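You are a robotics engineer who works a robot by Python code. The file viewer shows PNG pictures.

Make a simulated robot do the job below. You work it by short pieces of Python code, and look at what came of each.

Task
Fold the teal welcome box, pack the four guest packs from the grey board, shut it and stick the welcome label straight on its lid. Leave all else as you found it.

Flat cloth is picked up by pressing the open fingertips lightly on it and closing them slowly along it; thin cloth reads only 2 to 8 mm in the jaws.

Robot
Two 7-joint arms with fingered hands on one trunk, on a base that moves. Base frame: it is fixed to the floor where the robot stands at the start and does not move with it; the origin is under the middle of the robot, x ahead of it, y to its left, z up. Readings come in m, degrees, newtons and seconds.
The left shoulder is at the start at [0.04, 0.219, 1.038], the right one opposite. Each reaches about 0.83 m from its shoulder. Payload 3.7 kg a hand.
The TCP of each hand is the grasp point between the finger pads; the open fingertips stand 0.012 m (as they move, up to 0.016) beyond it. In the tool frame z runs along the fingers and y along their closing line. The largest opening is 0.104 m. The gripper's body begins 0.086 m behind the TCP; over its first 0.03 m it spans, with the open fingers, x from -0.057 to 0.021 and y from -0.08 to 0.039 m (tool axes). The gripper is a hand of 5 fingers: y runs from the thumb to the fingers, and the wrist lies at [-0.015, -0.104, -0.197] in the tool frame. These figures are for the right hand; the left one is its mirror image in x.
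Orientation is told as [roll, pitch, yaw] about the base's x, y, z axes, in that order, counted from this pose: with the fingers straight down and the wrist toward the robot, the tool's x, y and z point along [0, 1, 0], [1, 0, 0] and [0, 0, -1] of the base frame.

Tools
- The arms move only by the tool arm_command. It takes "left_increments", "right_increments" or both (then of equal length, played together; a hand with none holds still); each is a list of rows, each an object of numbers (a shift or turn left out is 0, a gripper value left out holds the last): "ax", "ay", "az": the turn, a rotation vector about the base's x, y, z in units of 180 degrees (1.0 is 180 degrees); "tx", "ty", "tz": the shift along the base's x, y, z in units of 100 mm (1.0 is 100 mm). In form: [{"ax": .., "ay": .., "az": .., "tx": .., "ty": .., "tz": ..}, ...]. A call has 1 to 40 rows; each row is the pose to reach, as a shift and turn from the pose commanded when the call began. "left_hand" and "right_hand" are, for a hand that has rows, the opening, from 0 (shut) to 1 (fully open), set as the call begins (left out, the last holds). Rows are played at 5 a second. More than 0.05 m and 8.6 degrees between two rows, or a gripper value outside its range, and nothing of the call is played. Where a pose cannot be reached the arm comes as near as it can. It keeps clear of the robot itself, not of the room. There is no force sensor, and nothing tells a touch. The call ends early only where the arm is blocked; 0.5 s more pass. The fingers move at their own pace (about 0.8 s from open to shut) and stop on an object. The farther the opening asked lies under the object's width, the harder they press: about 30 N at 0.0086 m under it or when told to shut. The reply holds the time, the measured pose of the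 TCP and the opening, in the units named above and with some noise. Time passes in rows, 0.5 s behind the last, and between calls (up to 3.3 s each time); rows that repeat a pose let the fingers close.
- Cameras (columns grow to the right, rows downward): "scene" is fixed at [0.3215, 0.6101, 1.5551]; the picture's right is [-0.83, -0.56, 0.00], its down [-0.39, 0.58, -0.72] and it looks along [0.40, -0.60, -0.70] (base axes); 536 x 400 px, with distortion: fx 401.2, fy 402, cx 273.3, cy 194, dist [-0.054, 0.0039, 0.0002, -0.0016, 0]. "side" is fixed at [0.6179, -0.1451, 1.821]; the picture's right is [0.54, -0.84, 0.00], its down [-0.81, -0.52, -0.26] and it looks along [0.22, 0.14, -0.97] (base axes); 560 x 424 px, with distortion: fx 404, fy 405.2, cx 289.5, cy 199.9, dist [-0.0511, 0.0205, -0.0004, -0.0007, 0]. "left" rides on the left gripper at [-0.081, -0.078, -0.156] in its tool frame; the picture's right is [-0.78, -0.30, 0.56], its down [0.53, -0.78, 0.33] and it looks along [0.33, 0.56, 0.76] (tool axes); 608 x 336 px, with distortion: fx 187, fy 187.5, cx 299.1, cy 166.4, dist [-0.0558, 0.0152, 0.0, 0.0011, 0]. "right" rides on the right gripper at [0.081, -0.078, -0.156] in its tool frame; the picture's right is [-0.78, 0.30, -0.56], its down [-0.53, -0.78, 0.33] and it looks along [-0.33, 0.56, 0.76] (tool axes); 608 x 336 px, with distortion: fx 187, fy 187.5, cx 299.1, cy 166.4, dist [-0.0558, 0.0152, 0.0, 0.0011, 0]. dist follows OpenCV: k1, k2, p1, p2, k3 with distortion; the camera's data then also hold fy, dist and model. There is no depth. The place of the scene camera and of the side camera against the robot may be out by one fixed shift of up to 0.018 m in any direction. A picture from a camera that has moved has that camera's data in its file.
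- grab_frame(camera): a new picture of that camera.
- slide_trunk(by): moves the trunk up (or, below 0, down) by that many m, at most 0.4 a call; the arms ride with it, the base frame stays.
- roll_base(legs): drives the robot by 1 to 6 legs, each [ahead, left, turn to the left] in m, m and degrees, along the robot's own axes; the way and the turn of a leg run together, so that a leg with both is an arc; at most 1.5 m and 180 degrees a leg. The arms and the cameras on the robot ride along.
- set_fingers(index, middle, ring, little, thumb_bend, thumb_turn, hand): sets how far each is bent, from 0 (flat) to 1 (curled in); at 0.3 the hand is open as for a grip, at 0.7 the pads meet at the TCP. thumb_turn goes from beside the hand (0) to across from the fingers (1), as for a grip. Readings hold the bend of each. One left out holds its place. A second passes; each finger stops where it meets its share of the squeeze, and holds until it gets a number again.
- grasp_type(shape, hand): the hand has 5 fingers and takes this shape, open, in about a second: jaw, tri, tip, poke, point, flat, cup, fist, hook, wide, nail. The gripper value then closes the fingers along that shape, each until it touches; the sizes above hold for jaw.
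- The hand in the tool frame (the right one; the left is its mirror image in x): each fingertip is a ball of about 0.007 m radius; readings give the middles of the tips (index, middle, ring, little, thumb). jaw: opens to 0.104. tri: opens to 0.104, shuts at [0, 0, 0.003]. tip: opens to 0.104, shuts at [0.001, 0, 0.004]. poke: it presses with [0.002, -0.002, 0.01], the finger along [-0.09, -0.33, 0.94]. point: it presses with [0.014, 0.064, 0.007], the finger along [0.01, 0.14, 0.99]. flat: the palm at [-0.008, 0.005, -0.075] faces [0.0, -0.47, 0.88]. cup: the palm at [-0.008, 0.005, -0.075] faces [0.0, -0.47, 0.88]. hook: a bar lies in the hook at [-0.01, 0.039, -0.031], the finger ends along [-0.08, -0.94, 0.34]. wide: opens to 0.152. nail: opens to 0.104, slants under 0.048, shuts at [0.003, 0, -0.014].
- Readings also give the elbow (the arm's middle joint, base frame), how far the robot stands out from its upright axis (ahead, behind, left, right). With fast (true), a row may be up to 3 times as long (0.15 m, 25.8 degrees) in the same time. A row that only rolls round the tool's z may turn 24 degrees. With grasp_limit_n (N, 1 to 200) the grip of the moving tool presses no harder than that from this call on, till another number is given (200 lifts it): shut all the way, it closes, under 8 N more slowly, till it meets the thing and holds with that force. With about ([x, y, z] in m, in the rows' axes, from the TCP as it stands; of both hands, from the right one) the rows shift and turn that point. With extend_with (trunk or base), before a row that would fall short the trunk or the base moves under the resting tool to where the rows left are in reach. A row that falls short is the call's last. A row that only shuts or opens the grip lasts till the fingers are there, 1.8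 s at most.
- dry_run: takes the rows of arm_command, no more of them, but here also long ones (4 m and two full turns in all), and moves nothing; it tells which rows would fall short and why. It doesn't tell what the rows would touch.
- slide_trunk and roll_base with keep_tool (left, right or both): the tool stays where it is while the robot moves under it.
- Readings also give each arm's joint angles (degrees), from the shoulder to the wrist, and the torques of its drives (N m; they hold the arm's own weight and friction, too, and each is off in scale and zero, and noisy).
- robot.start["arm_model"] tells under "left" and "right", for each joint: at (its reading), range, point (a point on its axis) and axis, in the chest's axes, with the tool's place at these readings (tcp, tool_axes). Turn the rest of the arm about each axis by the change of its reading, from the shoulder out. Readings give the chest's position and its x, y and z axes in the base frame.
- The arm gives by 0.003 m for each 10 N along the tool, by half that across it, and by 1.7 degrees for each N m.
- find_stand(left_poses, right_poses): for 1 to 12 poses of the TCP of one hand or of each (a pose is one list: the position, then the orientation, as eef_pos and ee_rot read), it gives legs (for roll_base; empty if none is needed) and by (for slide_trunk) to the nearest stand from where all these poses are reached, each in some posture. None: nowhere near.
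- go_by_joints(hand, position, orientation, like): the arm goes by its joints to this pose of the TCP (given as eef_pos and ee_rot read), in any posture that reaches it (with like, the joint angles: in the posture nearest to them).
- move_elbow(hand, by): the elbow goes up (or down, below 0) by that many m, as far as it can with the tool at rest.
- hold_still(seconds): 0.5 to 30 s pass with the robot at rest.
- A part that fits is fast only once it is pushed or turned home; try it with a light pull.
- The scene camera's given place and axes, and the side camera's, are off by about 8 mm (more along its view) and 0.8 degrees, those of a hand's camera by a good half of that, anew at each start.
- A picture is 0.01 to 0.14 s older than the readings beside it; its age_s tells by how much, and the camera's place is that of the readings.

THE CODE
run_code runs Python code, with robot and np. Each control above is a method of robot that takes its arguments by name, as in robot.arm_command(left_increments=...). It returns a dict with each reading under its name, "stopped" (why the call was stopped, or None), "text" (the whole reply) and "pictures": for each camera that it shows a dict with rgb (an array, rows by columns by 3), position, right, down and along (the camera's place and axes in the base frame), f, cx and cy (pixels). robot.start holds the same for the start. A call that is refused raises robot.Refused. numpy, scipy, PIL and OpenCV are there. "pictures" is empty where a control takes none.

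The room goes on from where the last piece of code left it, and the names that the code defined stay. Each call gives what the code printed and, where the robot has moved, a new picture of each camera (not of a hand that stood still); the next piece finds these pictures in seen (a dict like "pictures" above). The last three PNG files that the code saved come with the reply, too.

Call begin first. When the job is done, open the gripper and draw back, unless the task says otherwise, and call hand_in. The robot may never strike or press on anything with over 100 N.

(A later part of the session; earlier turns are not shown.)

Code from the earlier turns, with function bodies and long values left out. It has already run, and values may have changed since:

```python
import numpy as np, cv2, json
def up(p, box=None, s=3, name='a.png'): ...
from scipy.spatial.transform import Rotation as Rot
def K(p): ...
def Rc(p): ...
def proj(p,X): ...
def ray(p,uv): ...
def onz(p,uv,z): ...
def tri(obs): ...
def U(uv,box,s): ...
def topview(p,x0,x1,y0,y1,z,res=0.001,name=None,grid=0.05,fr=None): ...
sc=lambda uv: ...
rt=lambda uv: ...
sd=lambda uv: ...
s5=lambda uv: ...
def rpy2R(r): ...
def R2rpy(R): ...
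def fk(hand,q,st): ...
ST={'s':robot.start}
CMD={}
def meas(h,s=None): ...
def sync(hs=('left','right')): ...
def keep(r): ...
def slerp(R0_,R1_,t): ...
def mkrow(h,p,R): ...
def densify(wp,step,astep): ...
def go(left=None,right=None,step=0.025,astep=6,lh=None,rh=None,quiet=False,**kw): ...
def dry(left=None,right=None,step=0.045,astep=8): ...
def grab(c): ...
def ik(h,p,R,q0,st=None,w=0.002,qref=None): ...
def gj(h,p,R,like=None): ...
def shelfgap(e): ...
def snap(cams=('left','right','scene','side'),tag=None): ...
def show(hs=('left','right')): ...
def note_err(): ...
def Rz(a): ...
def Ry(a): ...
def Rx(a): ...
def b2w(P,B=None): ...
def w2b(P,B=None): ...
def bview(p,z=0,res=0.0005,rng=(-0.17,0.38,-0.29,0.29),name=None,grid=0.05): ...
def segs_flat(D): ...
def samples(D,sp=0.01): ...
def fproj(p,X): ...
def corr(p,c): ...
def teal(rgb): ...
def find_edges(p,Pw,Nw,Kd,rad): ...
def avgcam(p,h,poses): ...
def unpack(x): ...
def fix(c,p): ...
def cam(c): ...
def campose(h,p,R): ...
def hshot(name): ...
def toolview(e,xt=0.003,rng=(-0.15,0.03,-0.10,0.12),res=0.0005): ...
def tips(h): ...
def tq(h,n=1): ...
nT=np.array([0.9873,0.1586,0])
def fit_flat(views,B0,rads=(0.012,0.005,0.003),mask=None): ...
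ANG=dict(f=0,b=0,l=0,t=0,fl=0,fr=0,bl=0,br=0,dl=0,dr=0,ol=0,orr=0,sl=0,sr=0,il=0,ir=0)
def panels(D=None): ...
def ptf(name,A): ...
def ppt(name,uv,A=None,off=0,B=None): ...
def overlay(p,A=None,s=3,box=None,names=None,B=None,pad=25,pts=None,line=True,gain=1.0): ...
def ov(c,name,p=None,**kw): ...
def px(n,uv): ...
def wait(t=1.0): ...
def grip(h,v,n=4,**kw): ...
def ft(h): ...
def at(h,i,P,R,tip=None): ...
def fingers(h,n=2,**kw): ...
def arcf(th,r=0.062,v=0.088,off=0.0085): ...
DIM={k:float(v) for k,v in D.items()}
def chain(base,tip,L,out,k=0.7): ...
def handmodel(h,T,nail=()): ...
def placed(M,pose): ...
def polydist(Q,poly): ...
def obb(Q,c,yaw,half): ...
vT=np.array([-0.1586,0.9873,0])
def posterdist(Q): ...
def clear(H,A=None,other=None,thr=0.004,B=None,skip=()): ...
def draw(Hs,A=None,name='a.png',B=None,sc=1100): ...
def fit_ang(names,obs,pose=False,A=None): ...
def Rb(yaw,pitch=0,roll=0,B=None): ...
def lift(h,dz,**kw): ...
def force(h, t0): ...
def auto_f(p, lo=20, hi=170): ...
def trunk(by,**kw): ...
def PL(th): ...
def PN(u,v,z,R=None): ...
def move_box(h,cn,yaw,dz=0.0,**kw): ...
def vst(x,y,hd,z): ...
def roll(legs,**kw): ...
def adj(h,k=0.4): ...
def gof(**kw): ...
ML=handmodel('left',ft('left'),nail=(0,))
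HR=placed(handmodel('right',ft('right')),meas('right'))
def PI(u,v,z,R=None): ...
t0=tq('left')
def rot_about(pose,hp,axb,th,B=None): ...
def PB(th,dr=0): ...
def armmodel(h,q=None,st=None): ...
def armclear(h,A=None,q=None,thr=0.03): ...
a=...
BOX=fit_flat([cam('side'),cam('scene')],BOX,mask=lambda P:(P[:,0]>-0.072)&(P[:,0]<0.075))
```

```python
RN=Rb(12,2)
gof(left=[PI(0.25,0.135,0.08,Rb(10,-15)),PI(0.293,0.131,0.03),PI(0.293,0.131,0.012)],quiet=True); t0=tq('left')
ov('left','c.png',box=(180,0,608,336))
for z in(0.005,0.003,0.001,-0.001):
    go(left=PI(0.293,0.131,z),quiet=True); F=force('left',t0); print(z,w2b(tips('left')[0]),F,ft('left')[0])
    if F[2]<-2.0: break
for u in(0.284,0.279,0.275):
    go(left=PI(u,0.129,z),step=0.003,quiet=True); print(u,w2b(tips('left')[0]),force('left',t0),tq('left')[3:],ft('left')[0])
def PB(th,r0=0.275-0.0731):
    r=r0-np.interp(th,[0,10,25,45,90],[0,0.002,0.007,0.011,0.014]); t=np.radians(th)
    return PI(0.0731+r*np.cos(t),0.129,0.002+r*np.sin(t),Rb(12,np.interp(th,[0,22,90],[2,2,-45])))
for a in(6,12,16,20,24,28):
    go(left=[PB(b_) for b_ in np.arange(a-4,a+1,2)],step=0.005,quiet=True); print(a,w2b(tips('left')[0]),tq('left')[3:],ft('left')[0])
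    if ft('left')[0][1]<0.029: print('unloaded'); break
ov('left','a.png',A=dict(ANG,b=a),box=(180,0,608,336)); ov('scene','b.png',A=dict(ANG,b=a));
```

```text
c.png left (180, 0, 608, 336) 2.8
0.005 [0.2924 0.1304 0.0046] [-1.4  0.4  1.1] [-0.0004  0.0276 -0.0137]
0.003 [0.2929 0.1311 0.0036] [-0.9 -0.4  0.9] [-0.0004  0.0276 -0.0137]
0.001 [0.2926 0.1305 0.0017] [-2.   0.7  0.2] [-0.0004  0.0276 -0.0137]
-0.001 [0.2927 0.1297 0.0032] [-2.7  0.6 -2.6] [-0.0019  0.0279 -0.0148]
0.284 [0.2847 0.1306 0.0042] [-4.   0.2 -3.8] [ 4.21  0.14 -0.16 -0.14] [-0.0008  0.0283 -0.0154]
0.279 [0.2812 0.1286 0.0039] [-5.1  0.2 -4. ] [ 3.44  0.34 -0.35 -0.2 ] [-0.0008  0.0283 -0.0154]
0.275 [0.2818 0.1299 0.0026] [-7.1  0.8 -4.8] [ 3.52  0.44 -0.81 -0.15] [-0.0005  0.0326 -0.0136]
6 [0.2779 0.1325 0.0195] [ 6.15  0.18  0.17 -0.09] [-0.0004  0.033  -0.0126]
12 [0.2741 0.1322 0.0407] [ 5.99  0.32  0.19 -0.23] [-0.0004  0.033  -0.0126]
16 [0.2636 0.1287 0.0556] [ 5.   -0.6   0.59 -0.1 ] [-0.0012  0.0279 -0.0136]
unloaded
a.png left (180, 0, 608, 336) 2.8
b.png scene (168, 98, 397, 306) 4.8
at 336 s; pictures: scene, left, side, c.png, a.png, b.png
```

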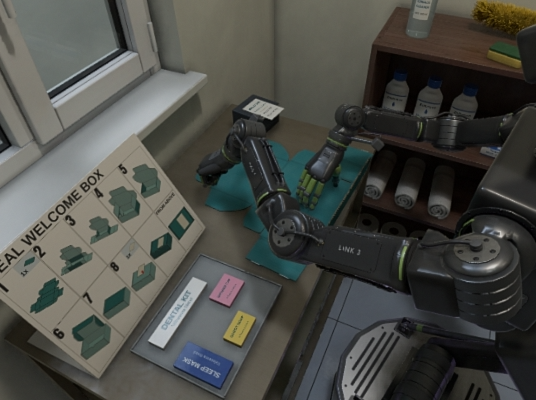

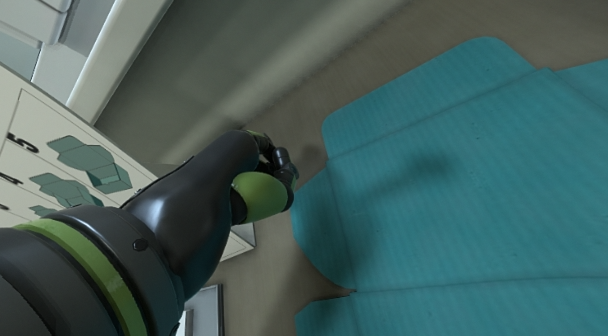

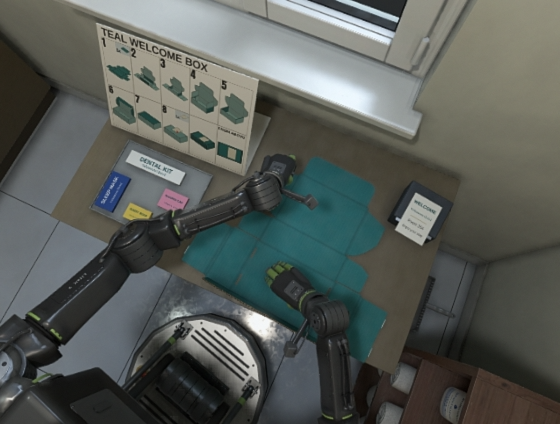

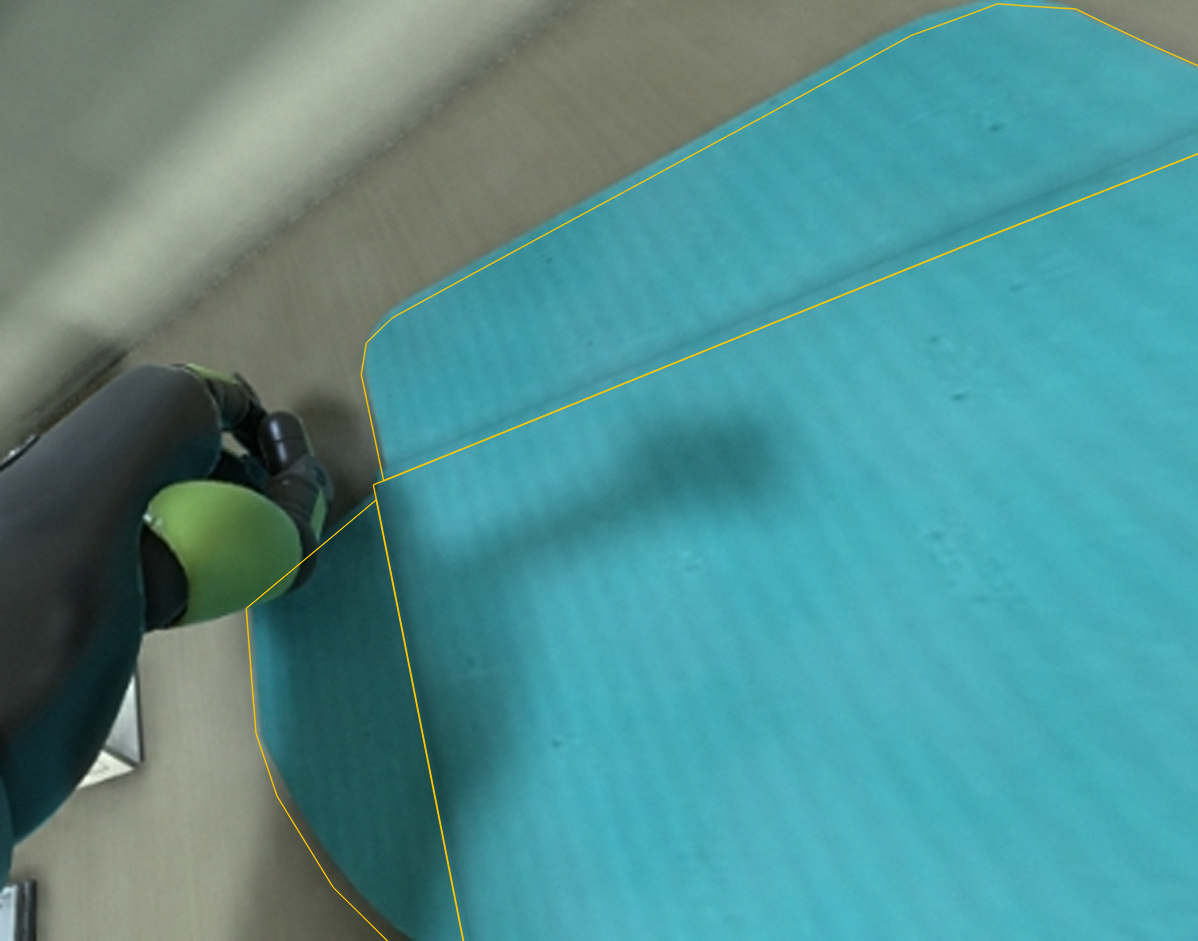

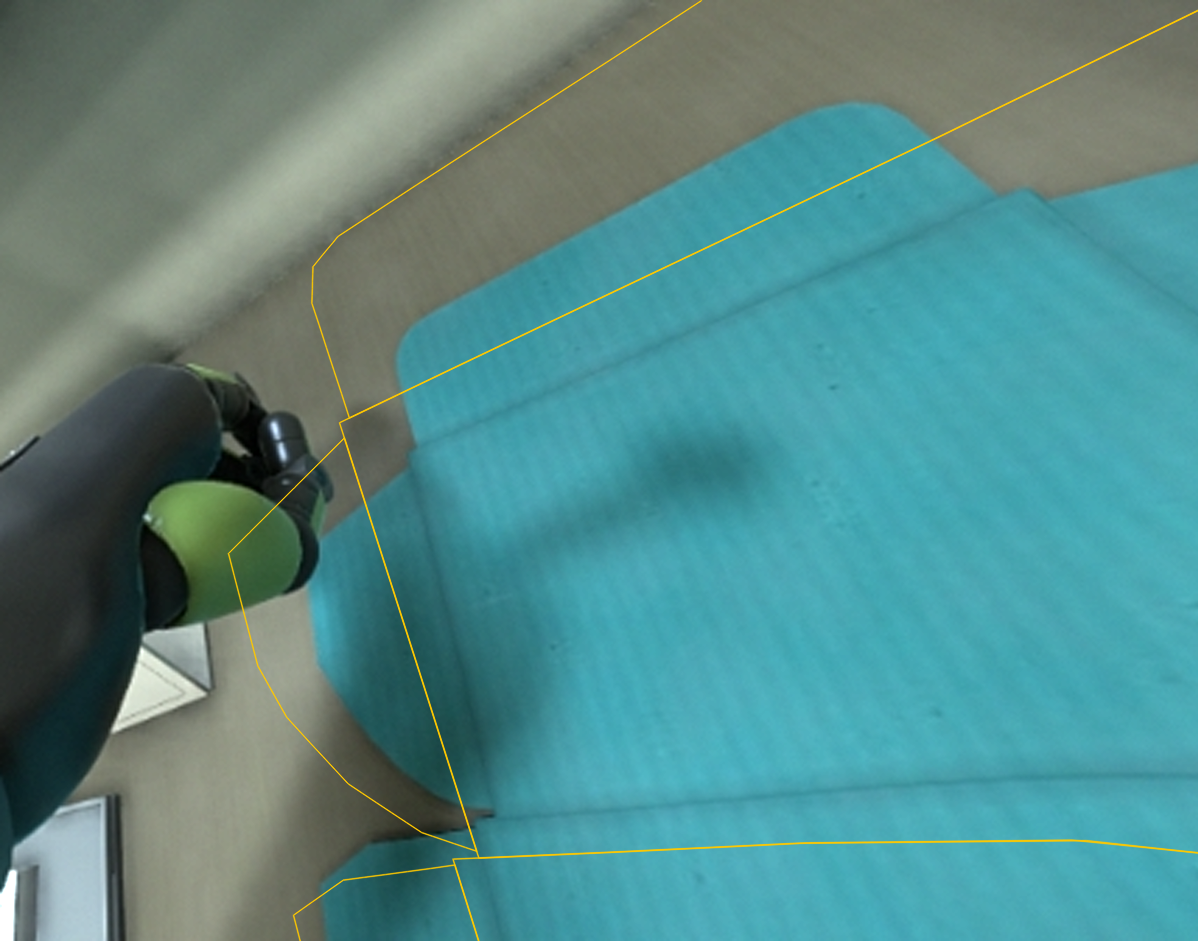

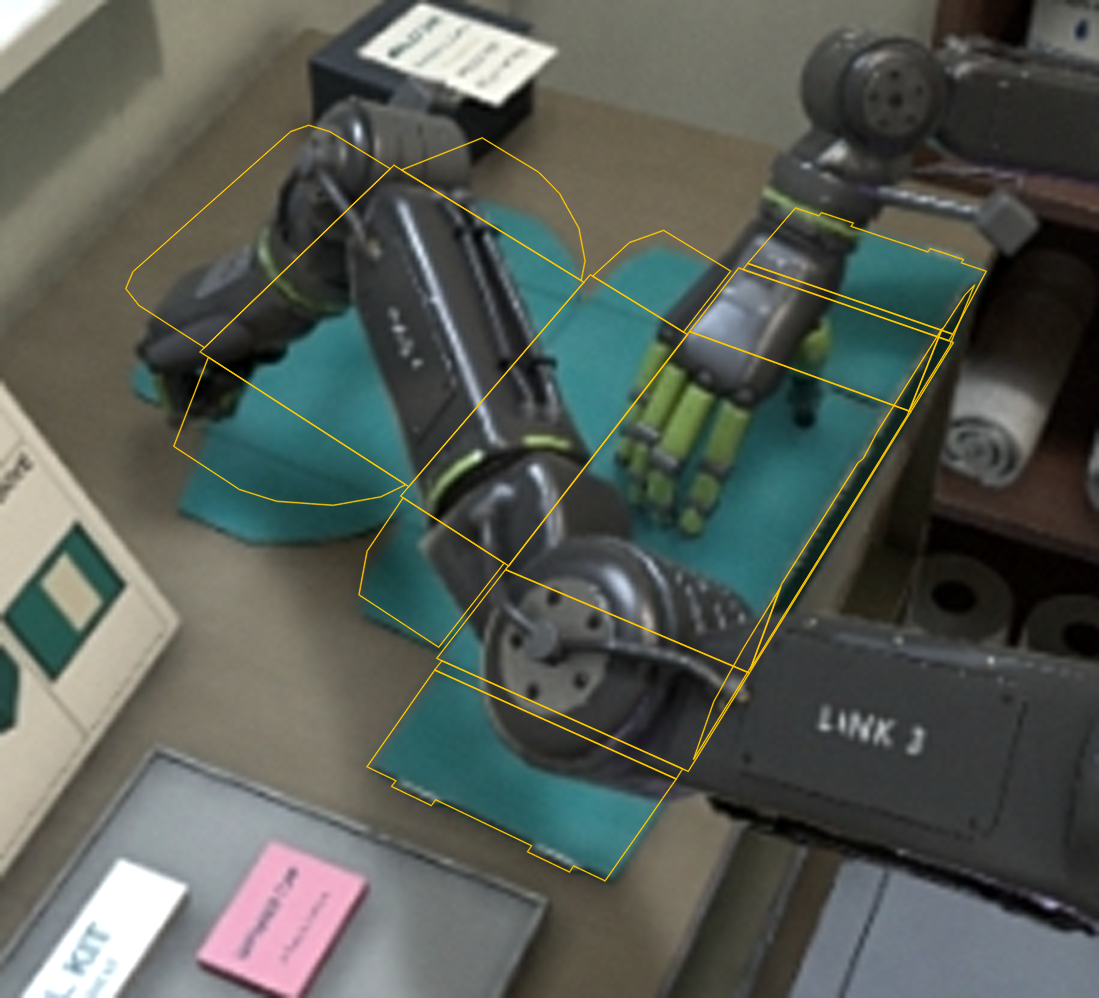

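```python
gof(left=[PI(0.25,0.135,0.10,Rb(10,-10)),PI(0.14,0.19,0.16,Rb(-10,-15))],quiet=True)
lift('right',0.11)
roll([[-0.04,0,0]])
keep(robot.grasp_type(shape='tip',hand='right')); wait(1.5); print(ft('right'))
BOX=fit_flat([cam('side'),cam('scene')],BOX,mask=lambda P:P[:,0]>-0.072)
Rh=Rb(90); pd=b2w([-0.04,0.0,0.016])
gof(right=(pd+[0,0,0.09],Rh))
MR=handmodel('right',ft('right'))
print(clear(placed(MR,(pd,Rh)),thr=0.01),clear(placed(MR,(b2w([-0.066,0,0.016]),Rh)),thr=0.01))
q=ik('right',b2w([-0.125,0,0.01]),Rh,ST['s']['right_joint angles']); print(q,shelfgap(q[3]))
```

```text
base [ 0.1594  0.0055 -5.    ] [0.1608, 0.0024, 1.0976]
left [0.7239 0.114  0.9034] [  0.1 -15.2  -5.4] err mm [ 0.  -1.3 -0. ] deg [ 0.  -0.1  0.1] open 0.0094 
   q [51.8, 37.3, -47.6, 114.8, 24.0, -85.2, 51.7] elbow [0.4457, 0.3799, 0.9478] 
right [ 0.6098 -0.1085  0.8776] [ 0.   0.  82.1] err mm [-1.5 -2.2  0.1] deg [ 0.   0.  -0.1] open 0.097 
   q [55.5, 29.8, -44.2, 98.3, 82.8, -87.0, -33.2] elbow [0.4085, -0.3839, 0.9509] gap 0.081
[[ 0.      0.0553  0.0033]
 [-0.009  -0.0033 -0.0469]
 [-0.0251 -0.0073 -0.0552]
 [-0.036  -0.0078 -0.0623]
 [ 0.0012 -0.0586  0.0023]]
fit [ 0.6579 -0.095   4.4651] [156, 78] rms 0.22
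right [ 0.6149 -0.098   0.8717] [ 0.3  0.  94.5] err mm [-3.1  0.1  1.3] deg [-0.   0.3  0. ] open 0.0964 
   q [58.0, 25.8, -45.9, 90.4, 87.3, -91.0, -46.5] elbow [0.4224, -0.3646, 0.9566] gap 0.098
{'idxT:base': 6.2, 'thT:base': 6.7, 'idxT:table': 8.4, 'thT:table': 8.9} {'idxT:base': 6.2, 'thT:base': 6.7, 'idx1:f': 0.3, 'idx2:f': 0.6, 'idxT:f': 0.9, 'th1:f': -2.7, 'th2:f': -0.6, 'thT:f': -0.6, 'idxT:table': 8.4, 'thT:table': 8.9}
(array([ 40.2524,  35.3142, -48.1962, 107.0323,  80.8153, -80.4695, -46.2866]), np.float64(3.0048223588278832e-06), np.float64(0.001340548081840206), array([ 0.3489, -0.4032,  0.9016])) 0.07289316730588304
at 346 s; pictures: scene, right, left, side
```

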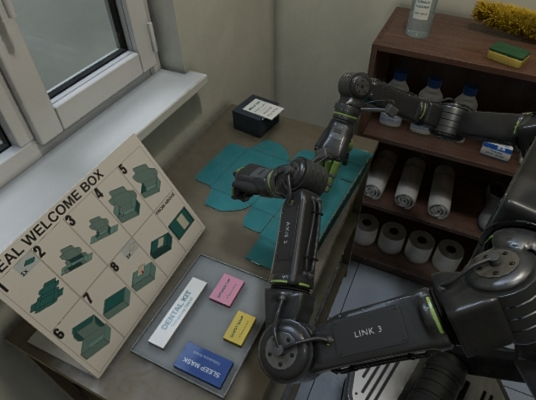

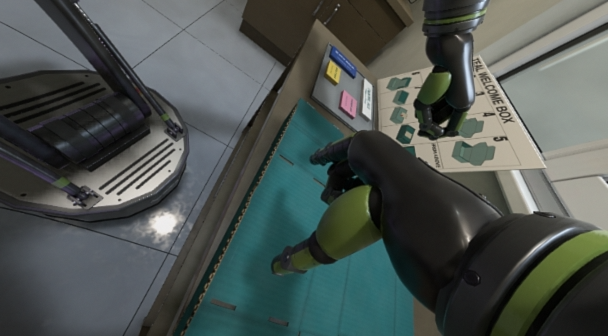

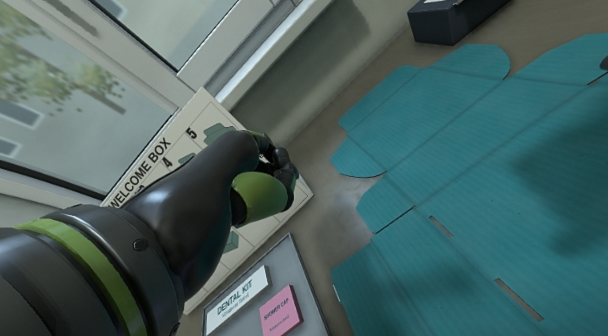

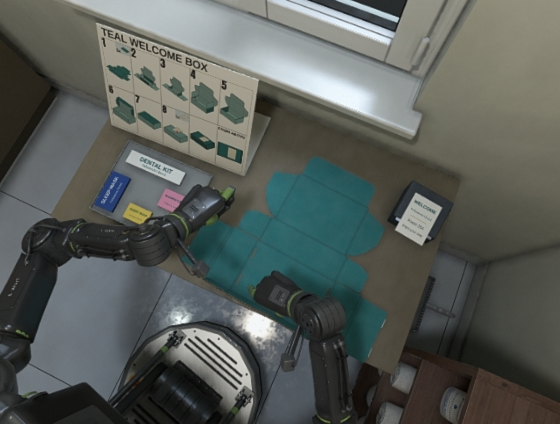

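```python
def Rv(a,B=None): return Rot.from_rotvec(Rz((B or BOX)['yaw'])@np.array([0,1.,0])*np.radians(a)).as_matrix()
def Ru(a,B=None): return Rot.from_rotvec(Rz((B or BOX)['yaw'])@np.array([1.,0,0])*np.radians(a)).as_matrix()
Rd=Rv(7)@Rb(90)
gof(right=(b2w([-0.045,0,0.05]),Rd),quiet=True); gof(right=(b2w([-0.048,0,0.014]),Rd),quiet=True)
go(right=(b2w([-0.065,0,0.014]),Rd),step=0.005,quiet=True)
Rd2=Rz(2)@Rd
go(right=(b2w([-0.065-0.060,-0.004,0.014]),Rd2),step=0.005)
BOX['c']=b2w([-0.059,0,0])[:2]; BOX['yaw']+=2
BOX=fit_flat([cam('side'),cam('scene')],BOX,mask=lambda P:P[:,0]>-0.072); print('edge at u',0.547-np.r_[BOX['c'],0]@nT)
ov('side','a.png');
```

```text
right [ 0.5329 -0.1104  0.7793] [ 6.9  0.  96.5] err mm [-0.6 -1.7  0.9] deg [ 0.  -0.1  0. ] open 0.1026 
   q [43.0, 32.5, -48.0, 100.7, 85.8, -86.8, -47.2] elbow [0.3625, -0.3907, 0.9073] gap 0.083
fit [ 0.6002 -0.1033  6.3028] [163, 65] rms 0.29
edge at u -0.02919581907811486
a.png side (144, 148, 403, 407) 3.9
at 354 s; pictures: scene, right, side, a.png
```

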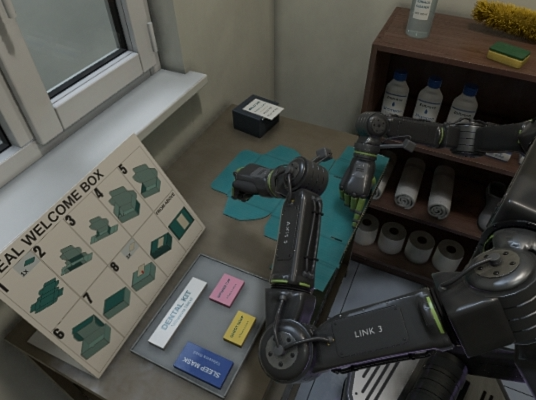

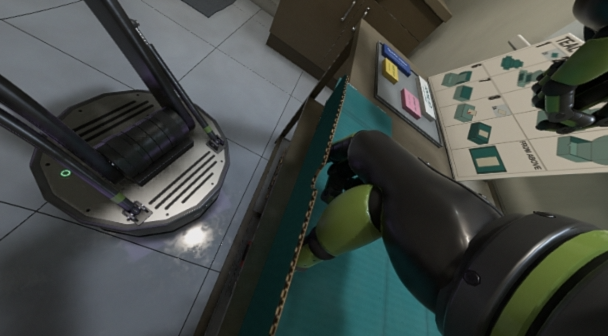

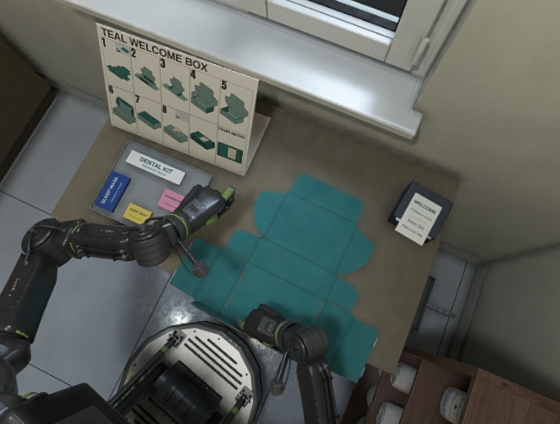

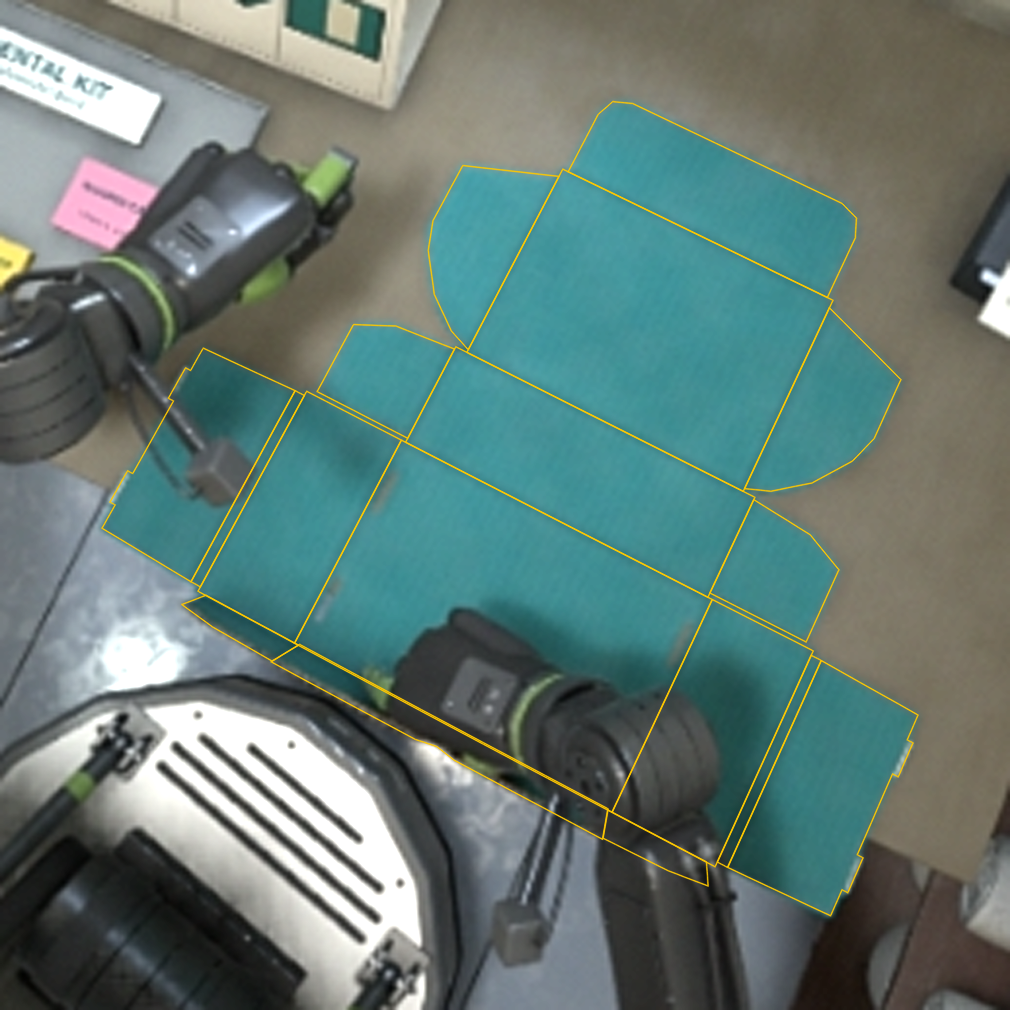

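```python
def PS(a): 
    p=b2w([-0.063,0,0.0100]); e=b2w([-0.029,0,-0.0025]); Rm=Rot.from_rotvec(-vT*np.radians(a)).as_matrix()
    return (e+Rm@(p-e),Rot.from_rotvec(-vT*np.radians(a*0.7)).as_matrix()@Rv(7)@Rb(90))
t0r=tq('right')
go(right=[PS(a) for a in(0,4,8,12,16)],step=0.003,astep=2); print(force('right',t0r),ft('right')[[0,4]])
pl=ov('left','a.png',box=(200,0,608,336)); ov('side','b.png'); ov('scene','c.png');
```

```text
right [ 0.5365 -0.1121  0.768 ] [-4.2 -0.3 96.3] err mm [ 1.  -1.6  3.4] deg [-0.2 -0.  -0.1] open 0.1037 
   q [37.8, 36.4, -46.9, 108.0, 79.0, -78.4, -51.2] elbow [0.3353, -0.4095, 0.8978] gap 0.069
[ 1.  -1.2 -1.6] [[ 0.0002  0.0588  0.0022]
 [-0.0003 -0.0591  0.0023]]
a.png left (200, 0, 608, 336) 2.9
b.png side (144, 148, 403, 407) 3.9
c.png scene (185, 119, 413, 316) 5.1
at 357 s; pictures: scene, right, side, a.png, b.png, c.png
```

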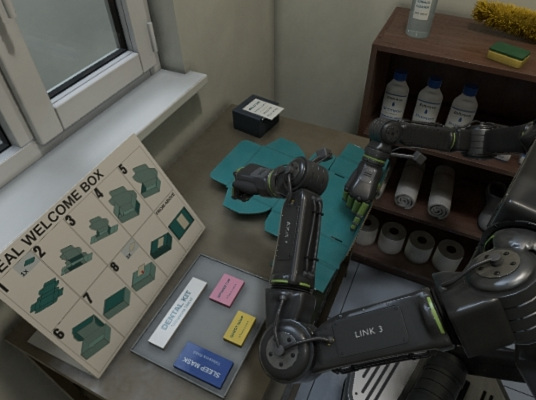

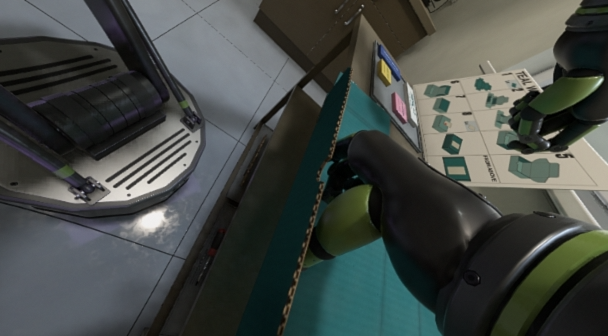

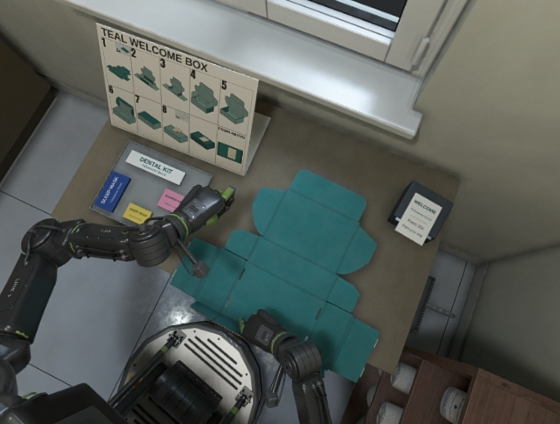

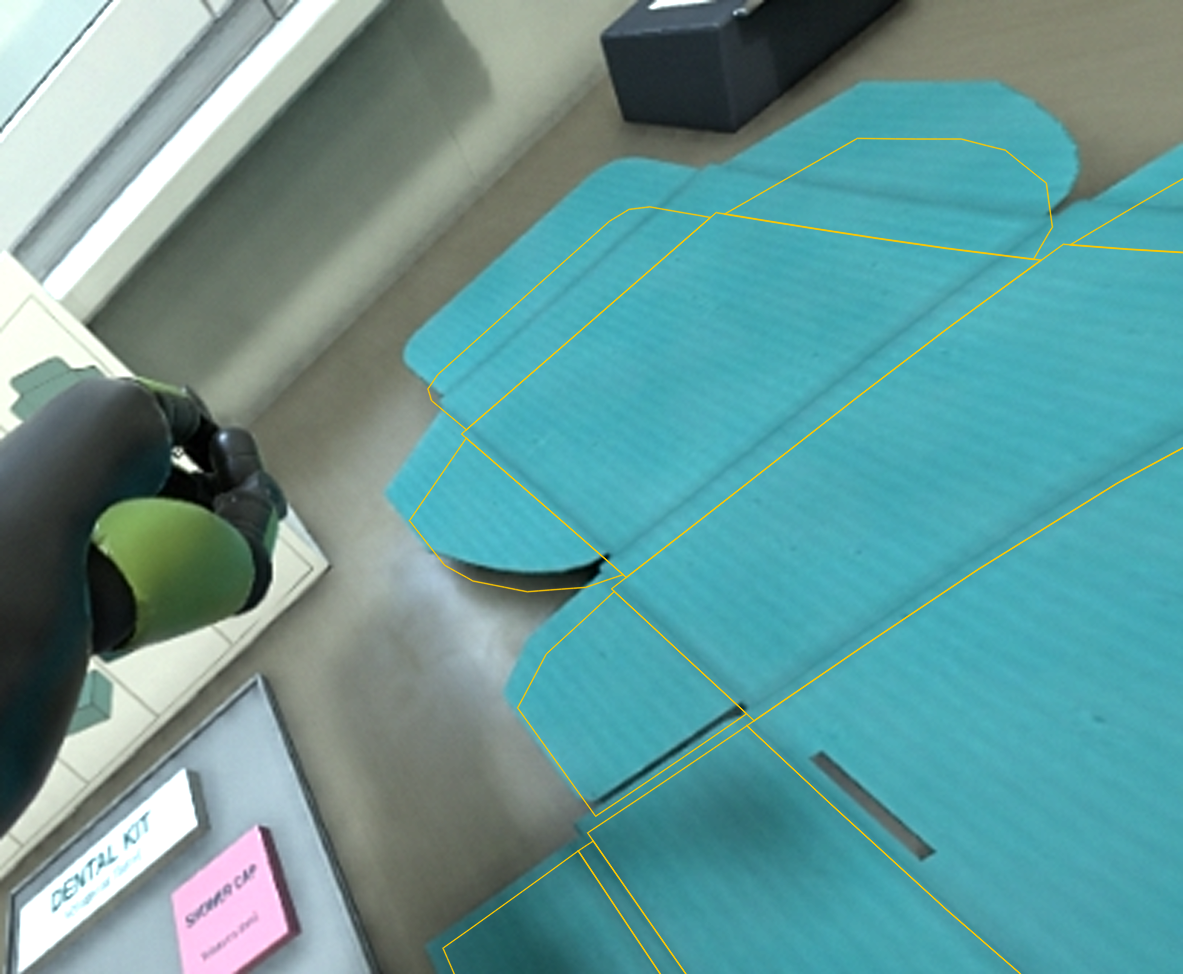

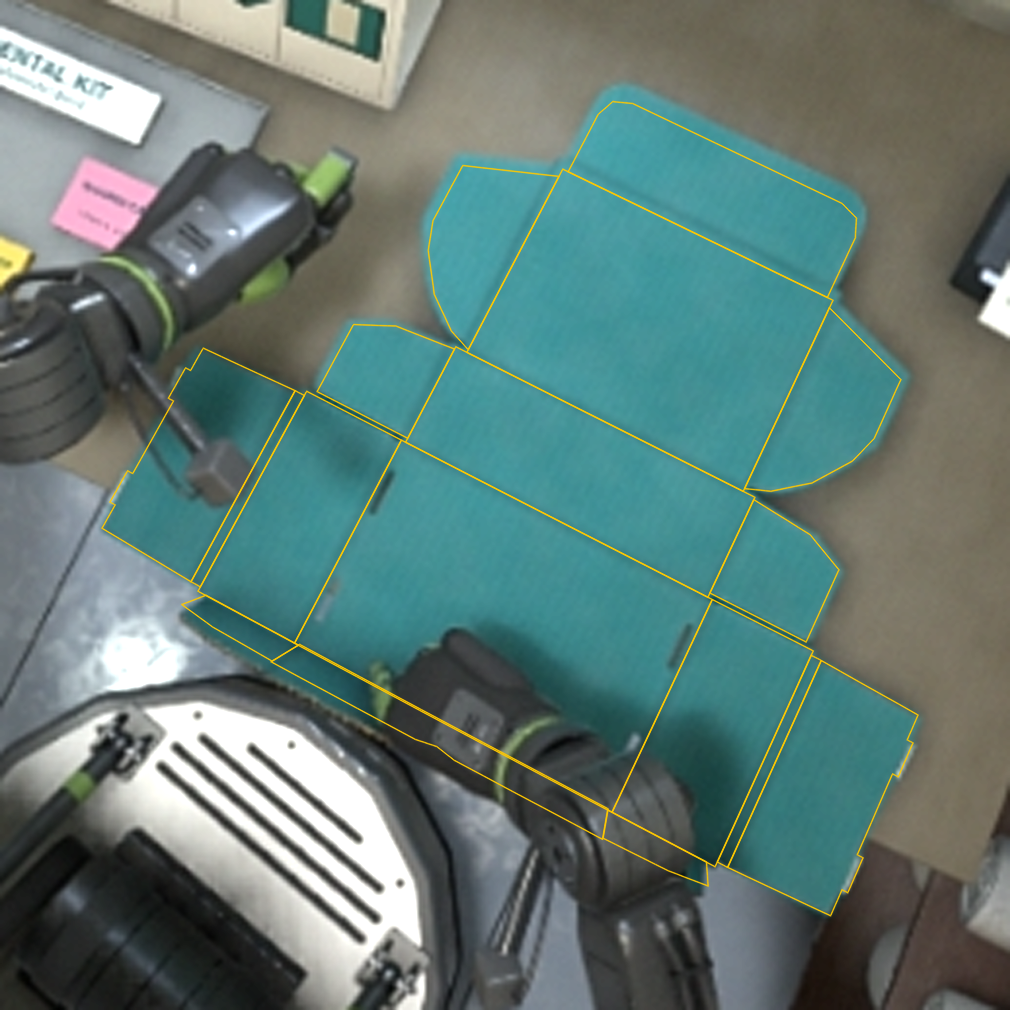

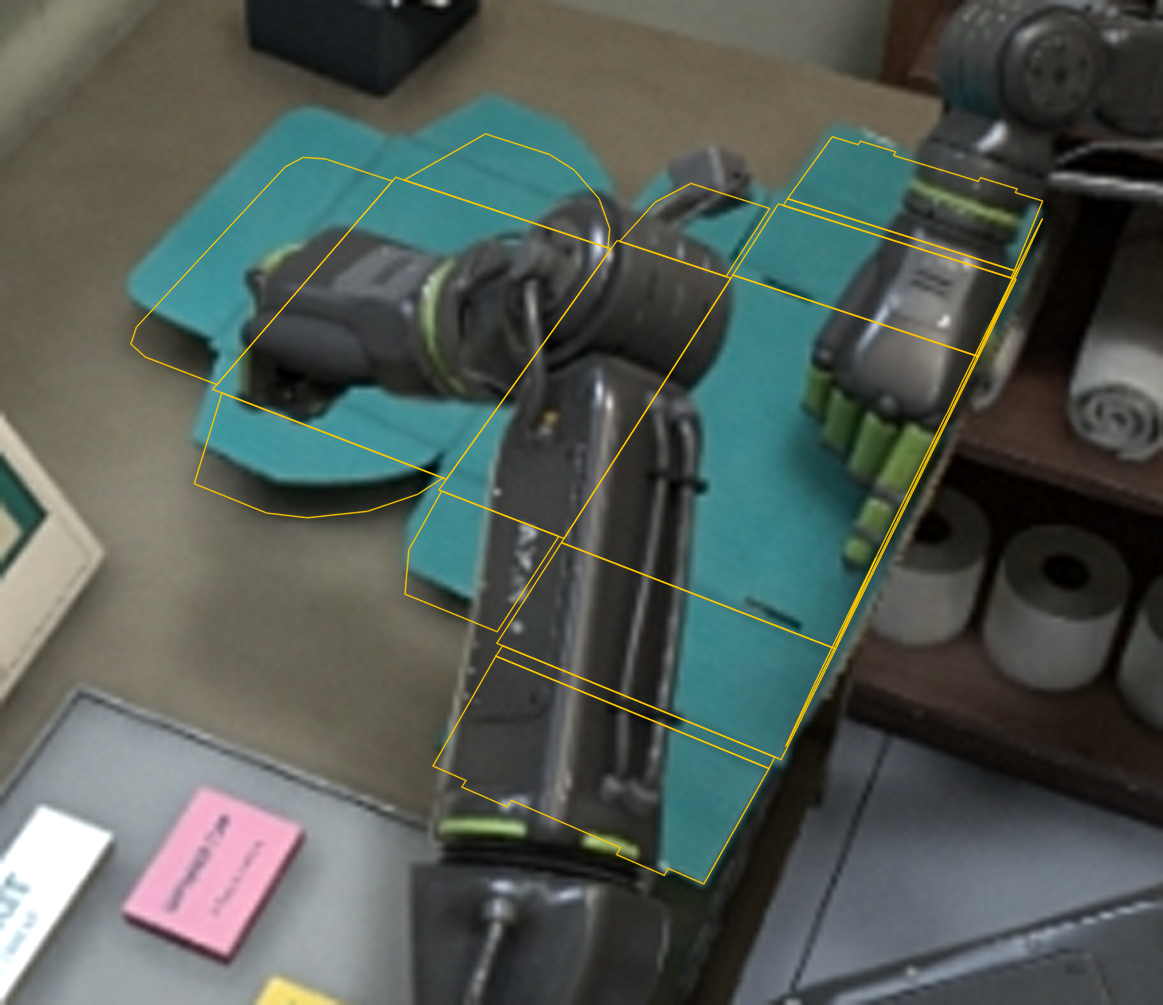

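```python
X1,e=tri([px('a',(386,494)),px('b',(459,154)),px('c',(192,437))]); print(w2b(X1),e)
X2,e=tri([px('a',(441,400)),px('b',(562,158)),px('c',(214,345))]); print(w2b(X2),e)
```

```text
[0.2572 0.1646 0.0337] [array([-0.2, -0.1]), array([0.1, 0.1]), array([0. , 0.1])]
[0.2852 0.1014 0.0347] [array([0.2, 0.7]), array([-0. ,  0.2]), array([-0.3, -0.5])]
at 357 s; pictures: none, as the robot has not moved
```

```python
print(fingers('left',n=4,middle=0.0,ring=0.0,little=0.0,thumb_bend=0.2,thumb_turn=0.0))
NI=ft('left')[0].copy(); ML=handmodel('left',ft('left'),nail=(0,)); HR=placed(handmodel('right',ft('right')),meas('right'))
RN=Rb(5,-8); At=dict(ANG,b=9.5)
path=[PI(0.2,0.135,0.13,Rb(0,-15)),PI(0.292,0.13,0.08),PI(0.292,0.13,0.017),PI(0.260,0.128,0.017)]
for ps in path: print(clear(placed(ML,ps),At,other=HR,thr=0.02))
dry(left=path);
```

```text
[[-0.0007  0.028  -0.0146]
 [ 0.0113  0.1062 -0.0186]
 [ 0.0334  0.0976 -0.024 ]
 [ 0.053   0.0765 -0.0374]
 [-0.1079 -0.0358 -0.0833]]
{}
{}
{'idxT:dl': 18.2, 'idx2:table': 16.9, 'idxT:table': 12.2}
{'idx2:l': 18.2, 'idx1:dl': 12.6, 'idx2:dl': 0.5, 'idxT:dl': 2.7, 'idx2:table': 16.9, 'idxT:table': 12.2}
every row is in reach
left fingertips at the last pose, as now bent (base frame): [[0.843, 0.05, 0.781], [0.916, 0.077, 0.797], [0.902, 0.097, 0.8], [0.876, 0.112, 0.81], [0.792, -0.069, 0.841]]
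at 363 s; pictures: scene, right, left, side
```

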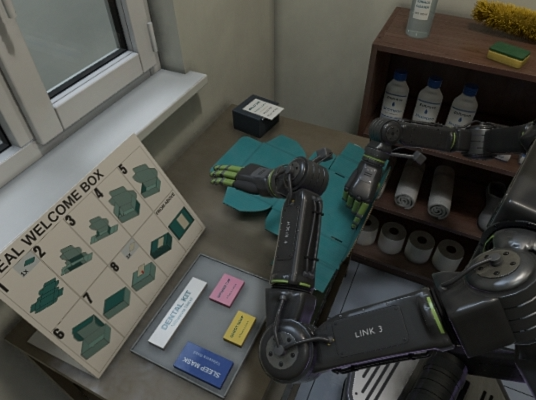

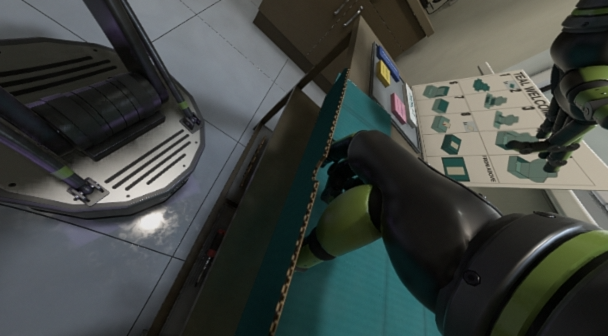

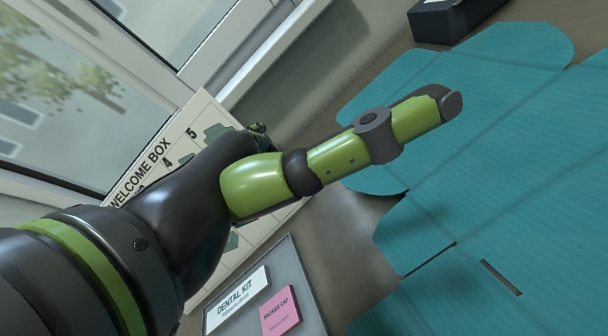

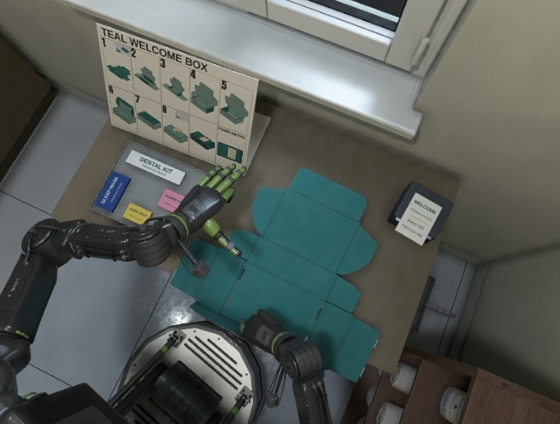

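```python
RN=Rb(5,-2)
gof(left=[PI(0.2,0.135,0.13,Rb(0,-15)),PI(0.292,0.13,0.08),PI(0.292,0.13,0.017)],quiet=True)
go(left=[PI(0.259,0.127,0.016)],step=0.008,quiet=True)
go(left=[PI(0.257,0.127,0.034)],step=0.005); print(ft('left')[0])
ov('left','a.png',A=dict(ANG,b=12),box=(200,0,608,336),pts=[tips('left')[0]]); ov('scene','c.png',A=dict(ANG,b=12));
```

```text
left [0.8141 0.0456 0.7827] [ 0. -2. 11.] err mm [-0.5 -0.9 -0.1] deg [-0.   0.  -0.3] open 0.1283 
   q [56.4, 10.8, -52.2, 68.0, 14.6, -79.4, 57.3] elbow [0.4906, 0.2394, 0.9334] 
[-0.0005  0.0278 -0.0139]
a.png left (200, 0, 608, 336) 2.9
c.png scene (184, 110, 413, 316) 4.9
at 371 s; pictures: scene, right, left, side, a.png, c.png
```

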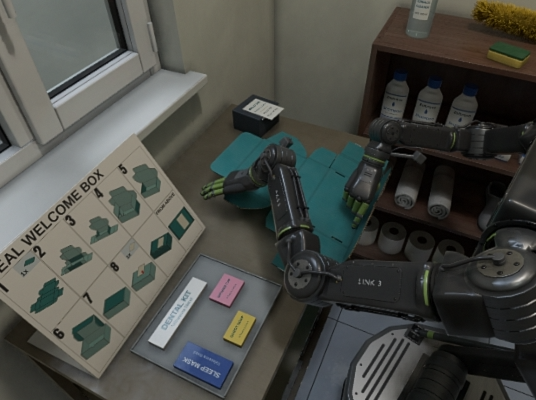

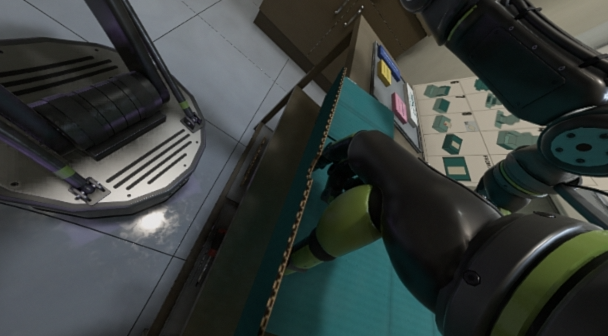

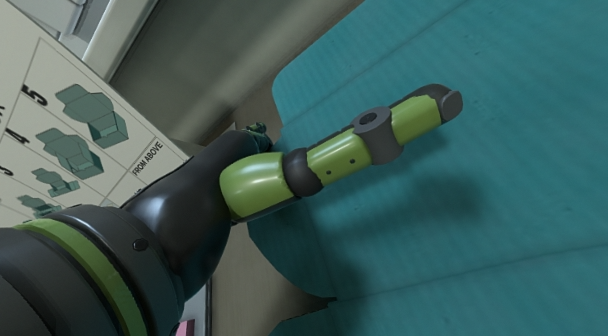

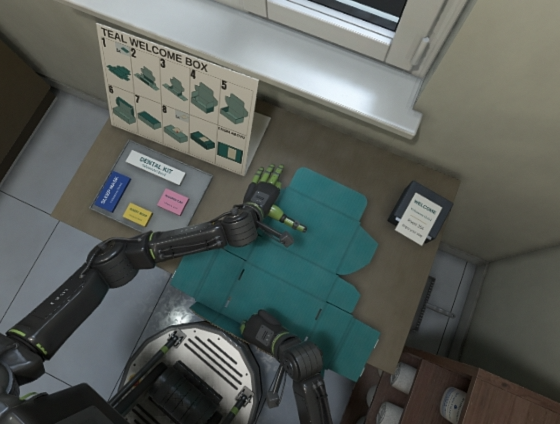

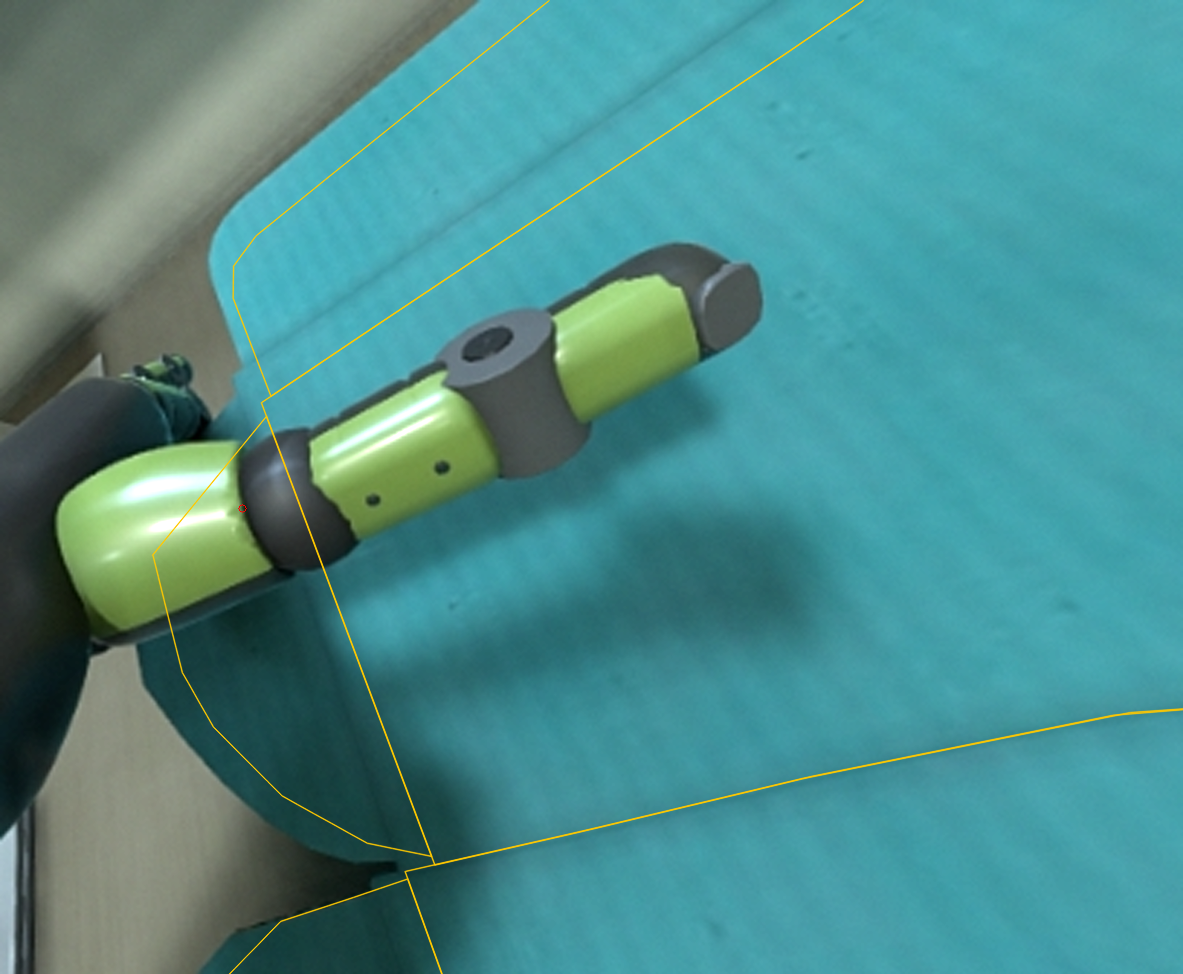

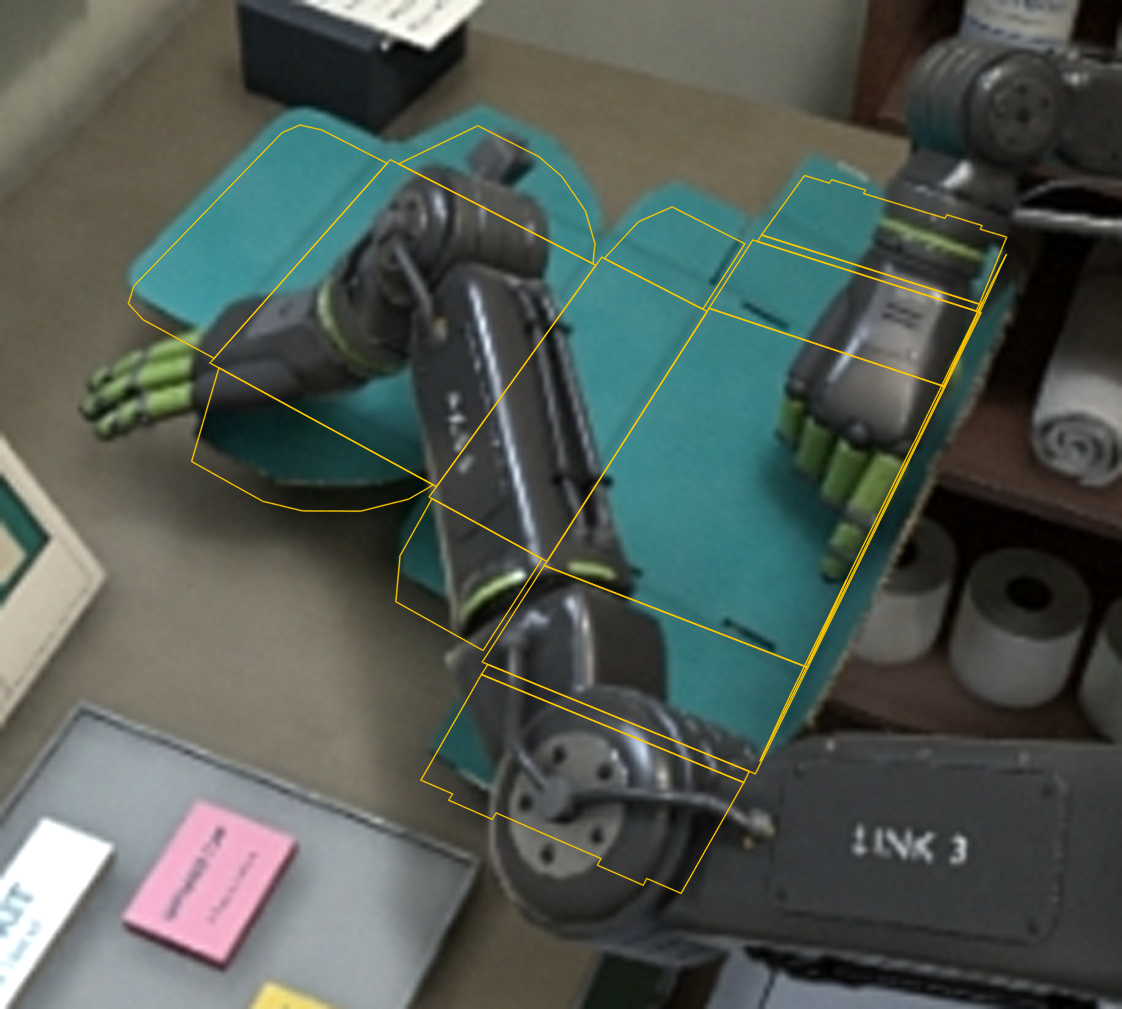

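```python
Rh=Rv(-4)@Rb(86); ph=b2w([0.010,0.005,0])
gof(right=[(b2w([-0.055,0,0.03]),Rh),(ph+[0,0,0.034],Rh)],step=0.012,quiet=True); t0r=tq('right')
for z in(0.008,0.003,0.0):
    go(right=(ph+[0,0,z],Rh),step=0.005,quiet=True); print(z,w2b(meas('right')[0]),force('right',t0r),ft('right')[[0,4]].tolist())
HR=placed(handmodel('right',ft('right')),meas('right'))
def PB(th):
    r=np.interp(th,[0,10,30,90],[0.186,0.186,0.184,0.182]); t=np.radians(th); o=0.0095
    return PI(0.0731+r*np.cos(t)+o*np.sin(t),0.127,r*np.sin(t)-o*np.cos(t),Rb(np.interp(th,[20,90],[5,-12]),np.interp(th,[0,14,95],[-2,-2,-52])))
q=ST['s']['left_joint angles']
for a in(14,30,45,60,75,90,100):
    A=dict(ANG,b=a-6,l=9); ps=PB(a); q=ik('left',*ps,q)[0]
    print(a,clear(placed(ML,ps),A,HR,thr=0.006),q.round(0),clear(armmodel('left',q),A,HR,thr=0.03),[(k,v) for k,v in clear(HR,A).items() if 'base' not in k and 'table' not in k])
```

```text
0.008 [0.0102 0.0045 0.0091] [ 0.1  1.3 -4. ] [[-0.0004, 0.0573, 0.002], [-0.0004, -0.0601, 0.0008]]
0.003 [0.0111 0.0041 0.0064] [-0.1  1.3 -5.6] [[-0.0004, 0.0573, 0.002], [-0.0004, -0.0601, 0.0008]]
0.0 [0.0119 0.0035 0.0052] [  0.4   2.8 -10.3] [[-0.0001, 0.0596, 0.0019], [-0.0004, -0.0601, 0.0008]]
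14 {'idx2:dl': -0.8, 'idxT:dl': -1.0} [ 56.  11. -52.  68.  15. -80.  57.] {} []
30 {'idx2:dl': -0.2, 'idxT:dl': -1.0} [ 54.  16. -54.  84.   8. -83.  61.] {} []
45 {'idx2:dl': 1.3, 'idxT:dl': -0.9} [ 52.  20. -56.  98.   2. -85.  62.] {} []
60 {'idx2:dl': 3.0, 'idxT:dl': -0.7} [ 49.  24. -58. 110.  -6. -86.  65.] {} []
75 {'idx2:dl': 4.8, 'idxT:dl': -0.6} [ 45.  28. -62. 121. -17. -85.  67.] {} []
90 {'idxT:dl': -0.4} [ 40.  32. -68. 129. -32. -83.  71.] {} [('wrist:l', 3.4), ('wrist:t', 3.8), ('wrist:dr', 3.4)]
100 {'idxT:dl': -0.2} [ 37.  31. -71. 132. -40. -86.  72.] {} [('cuff:l', 1.4), ('lit1:l', 0.0), ('palm:l', -1.2), ('wrist:l', -33.2), ('wrist:t', -32.7), ('wrist:dr', -32.8)]
at 379 s; pictures: scene, right, side
```

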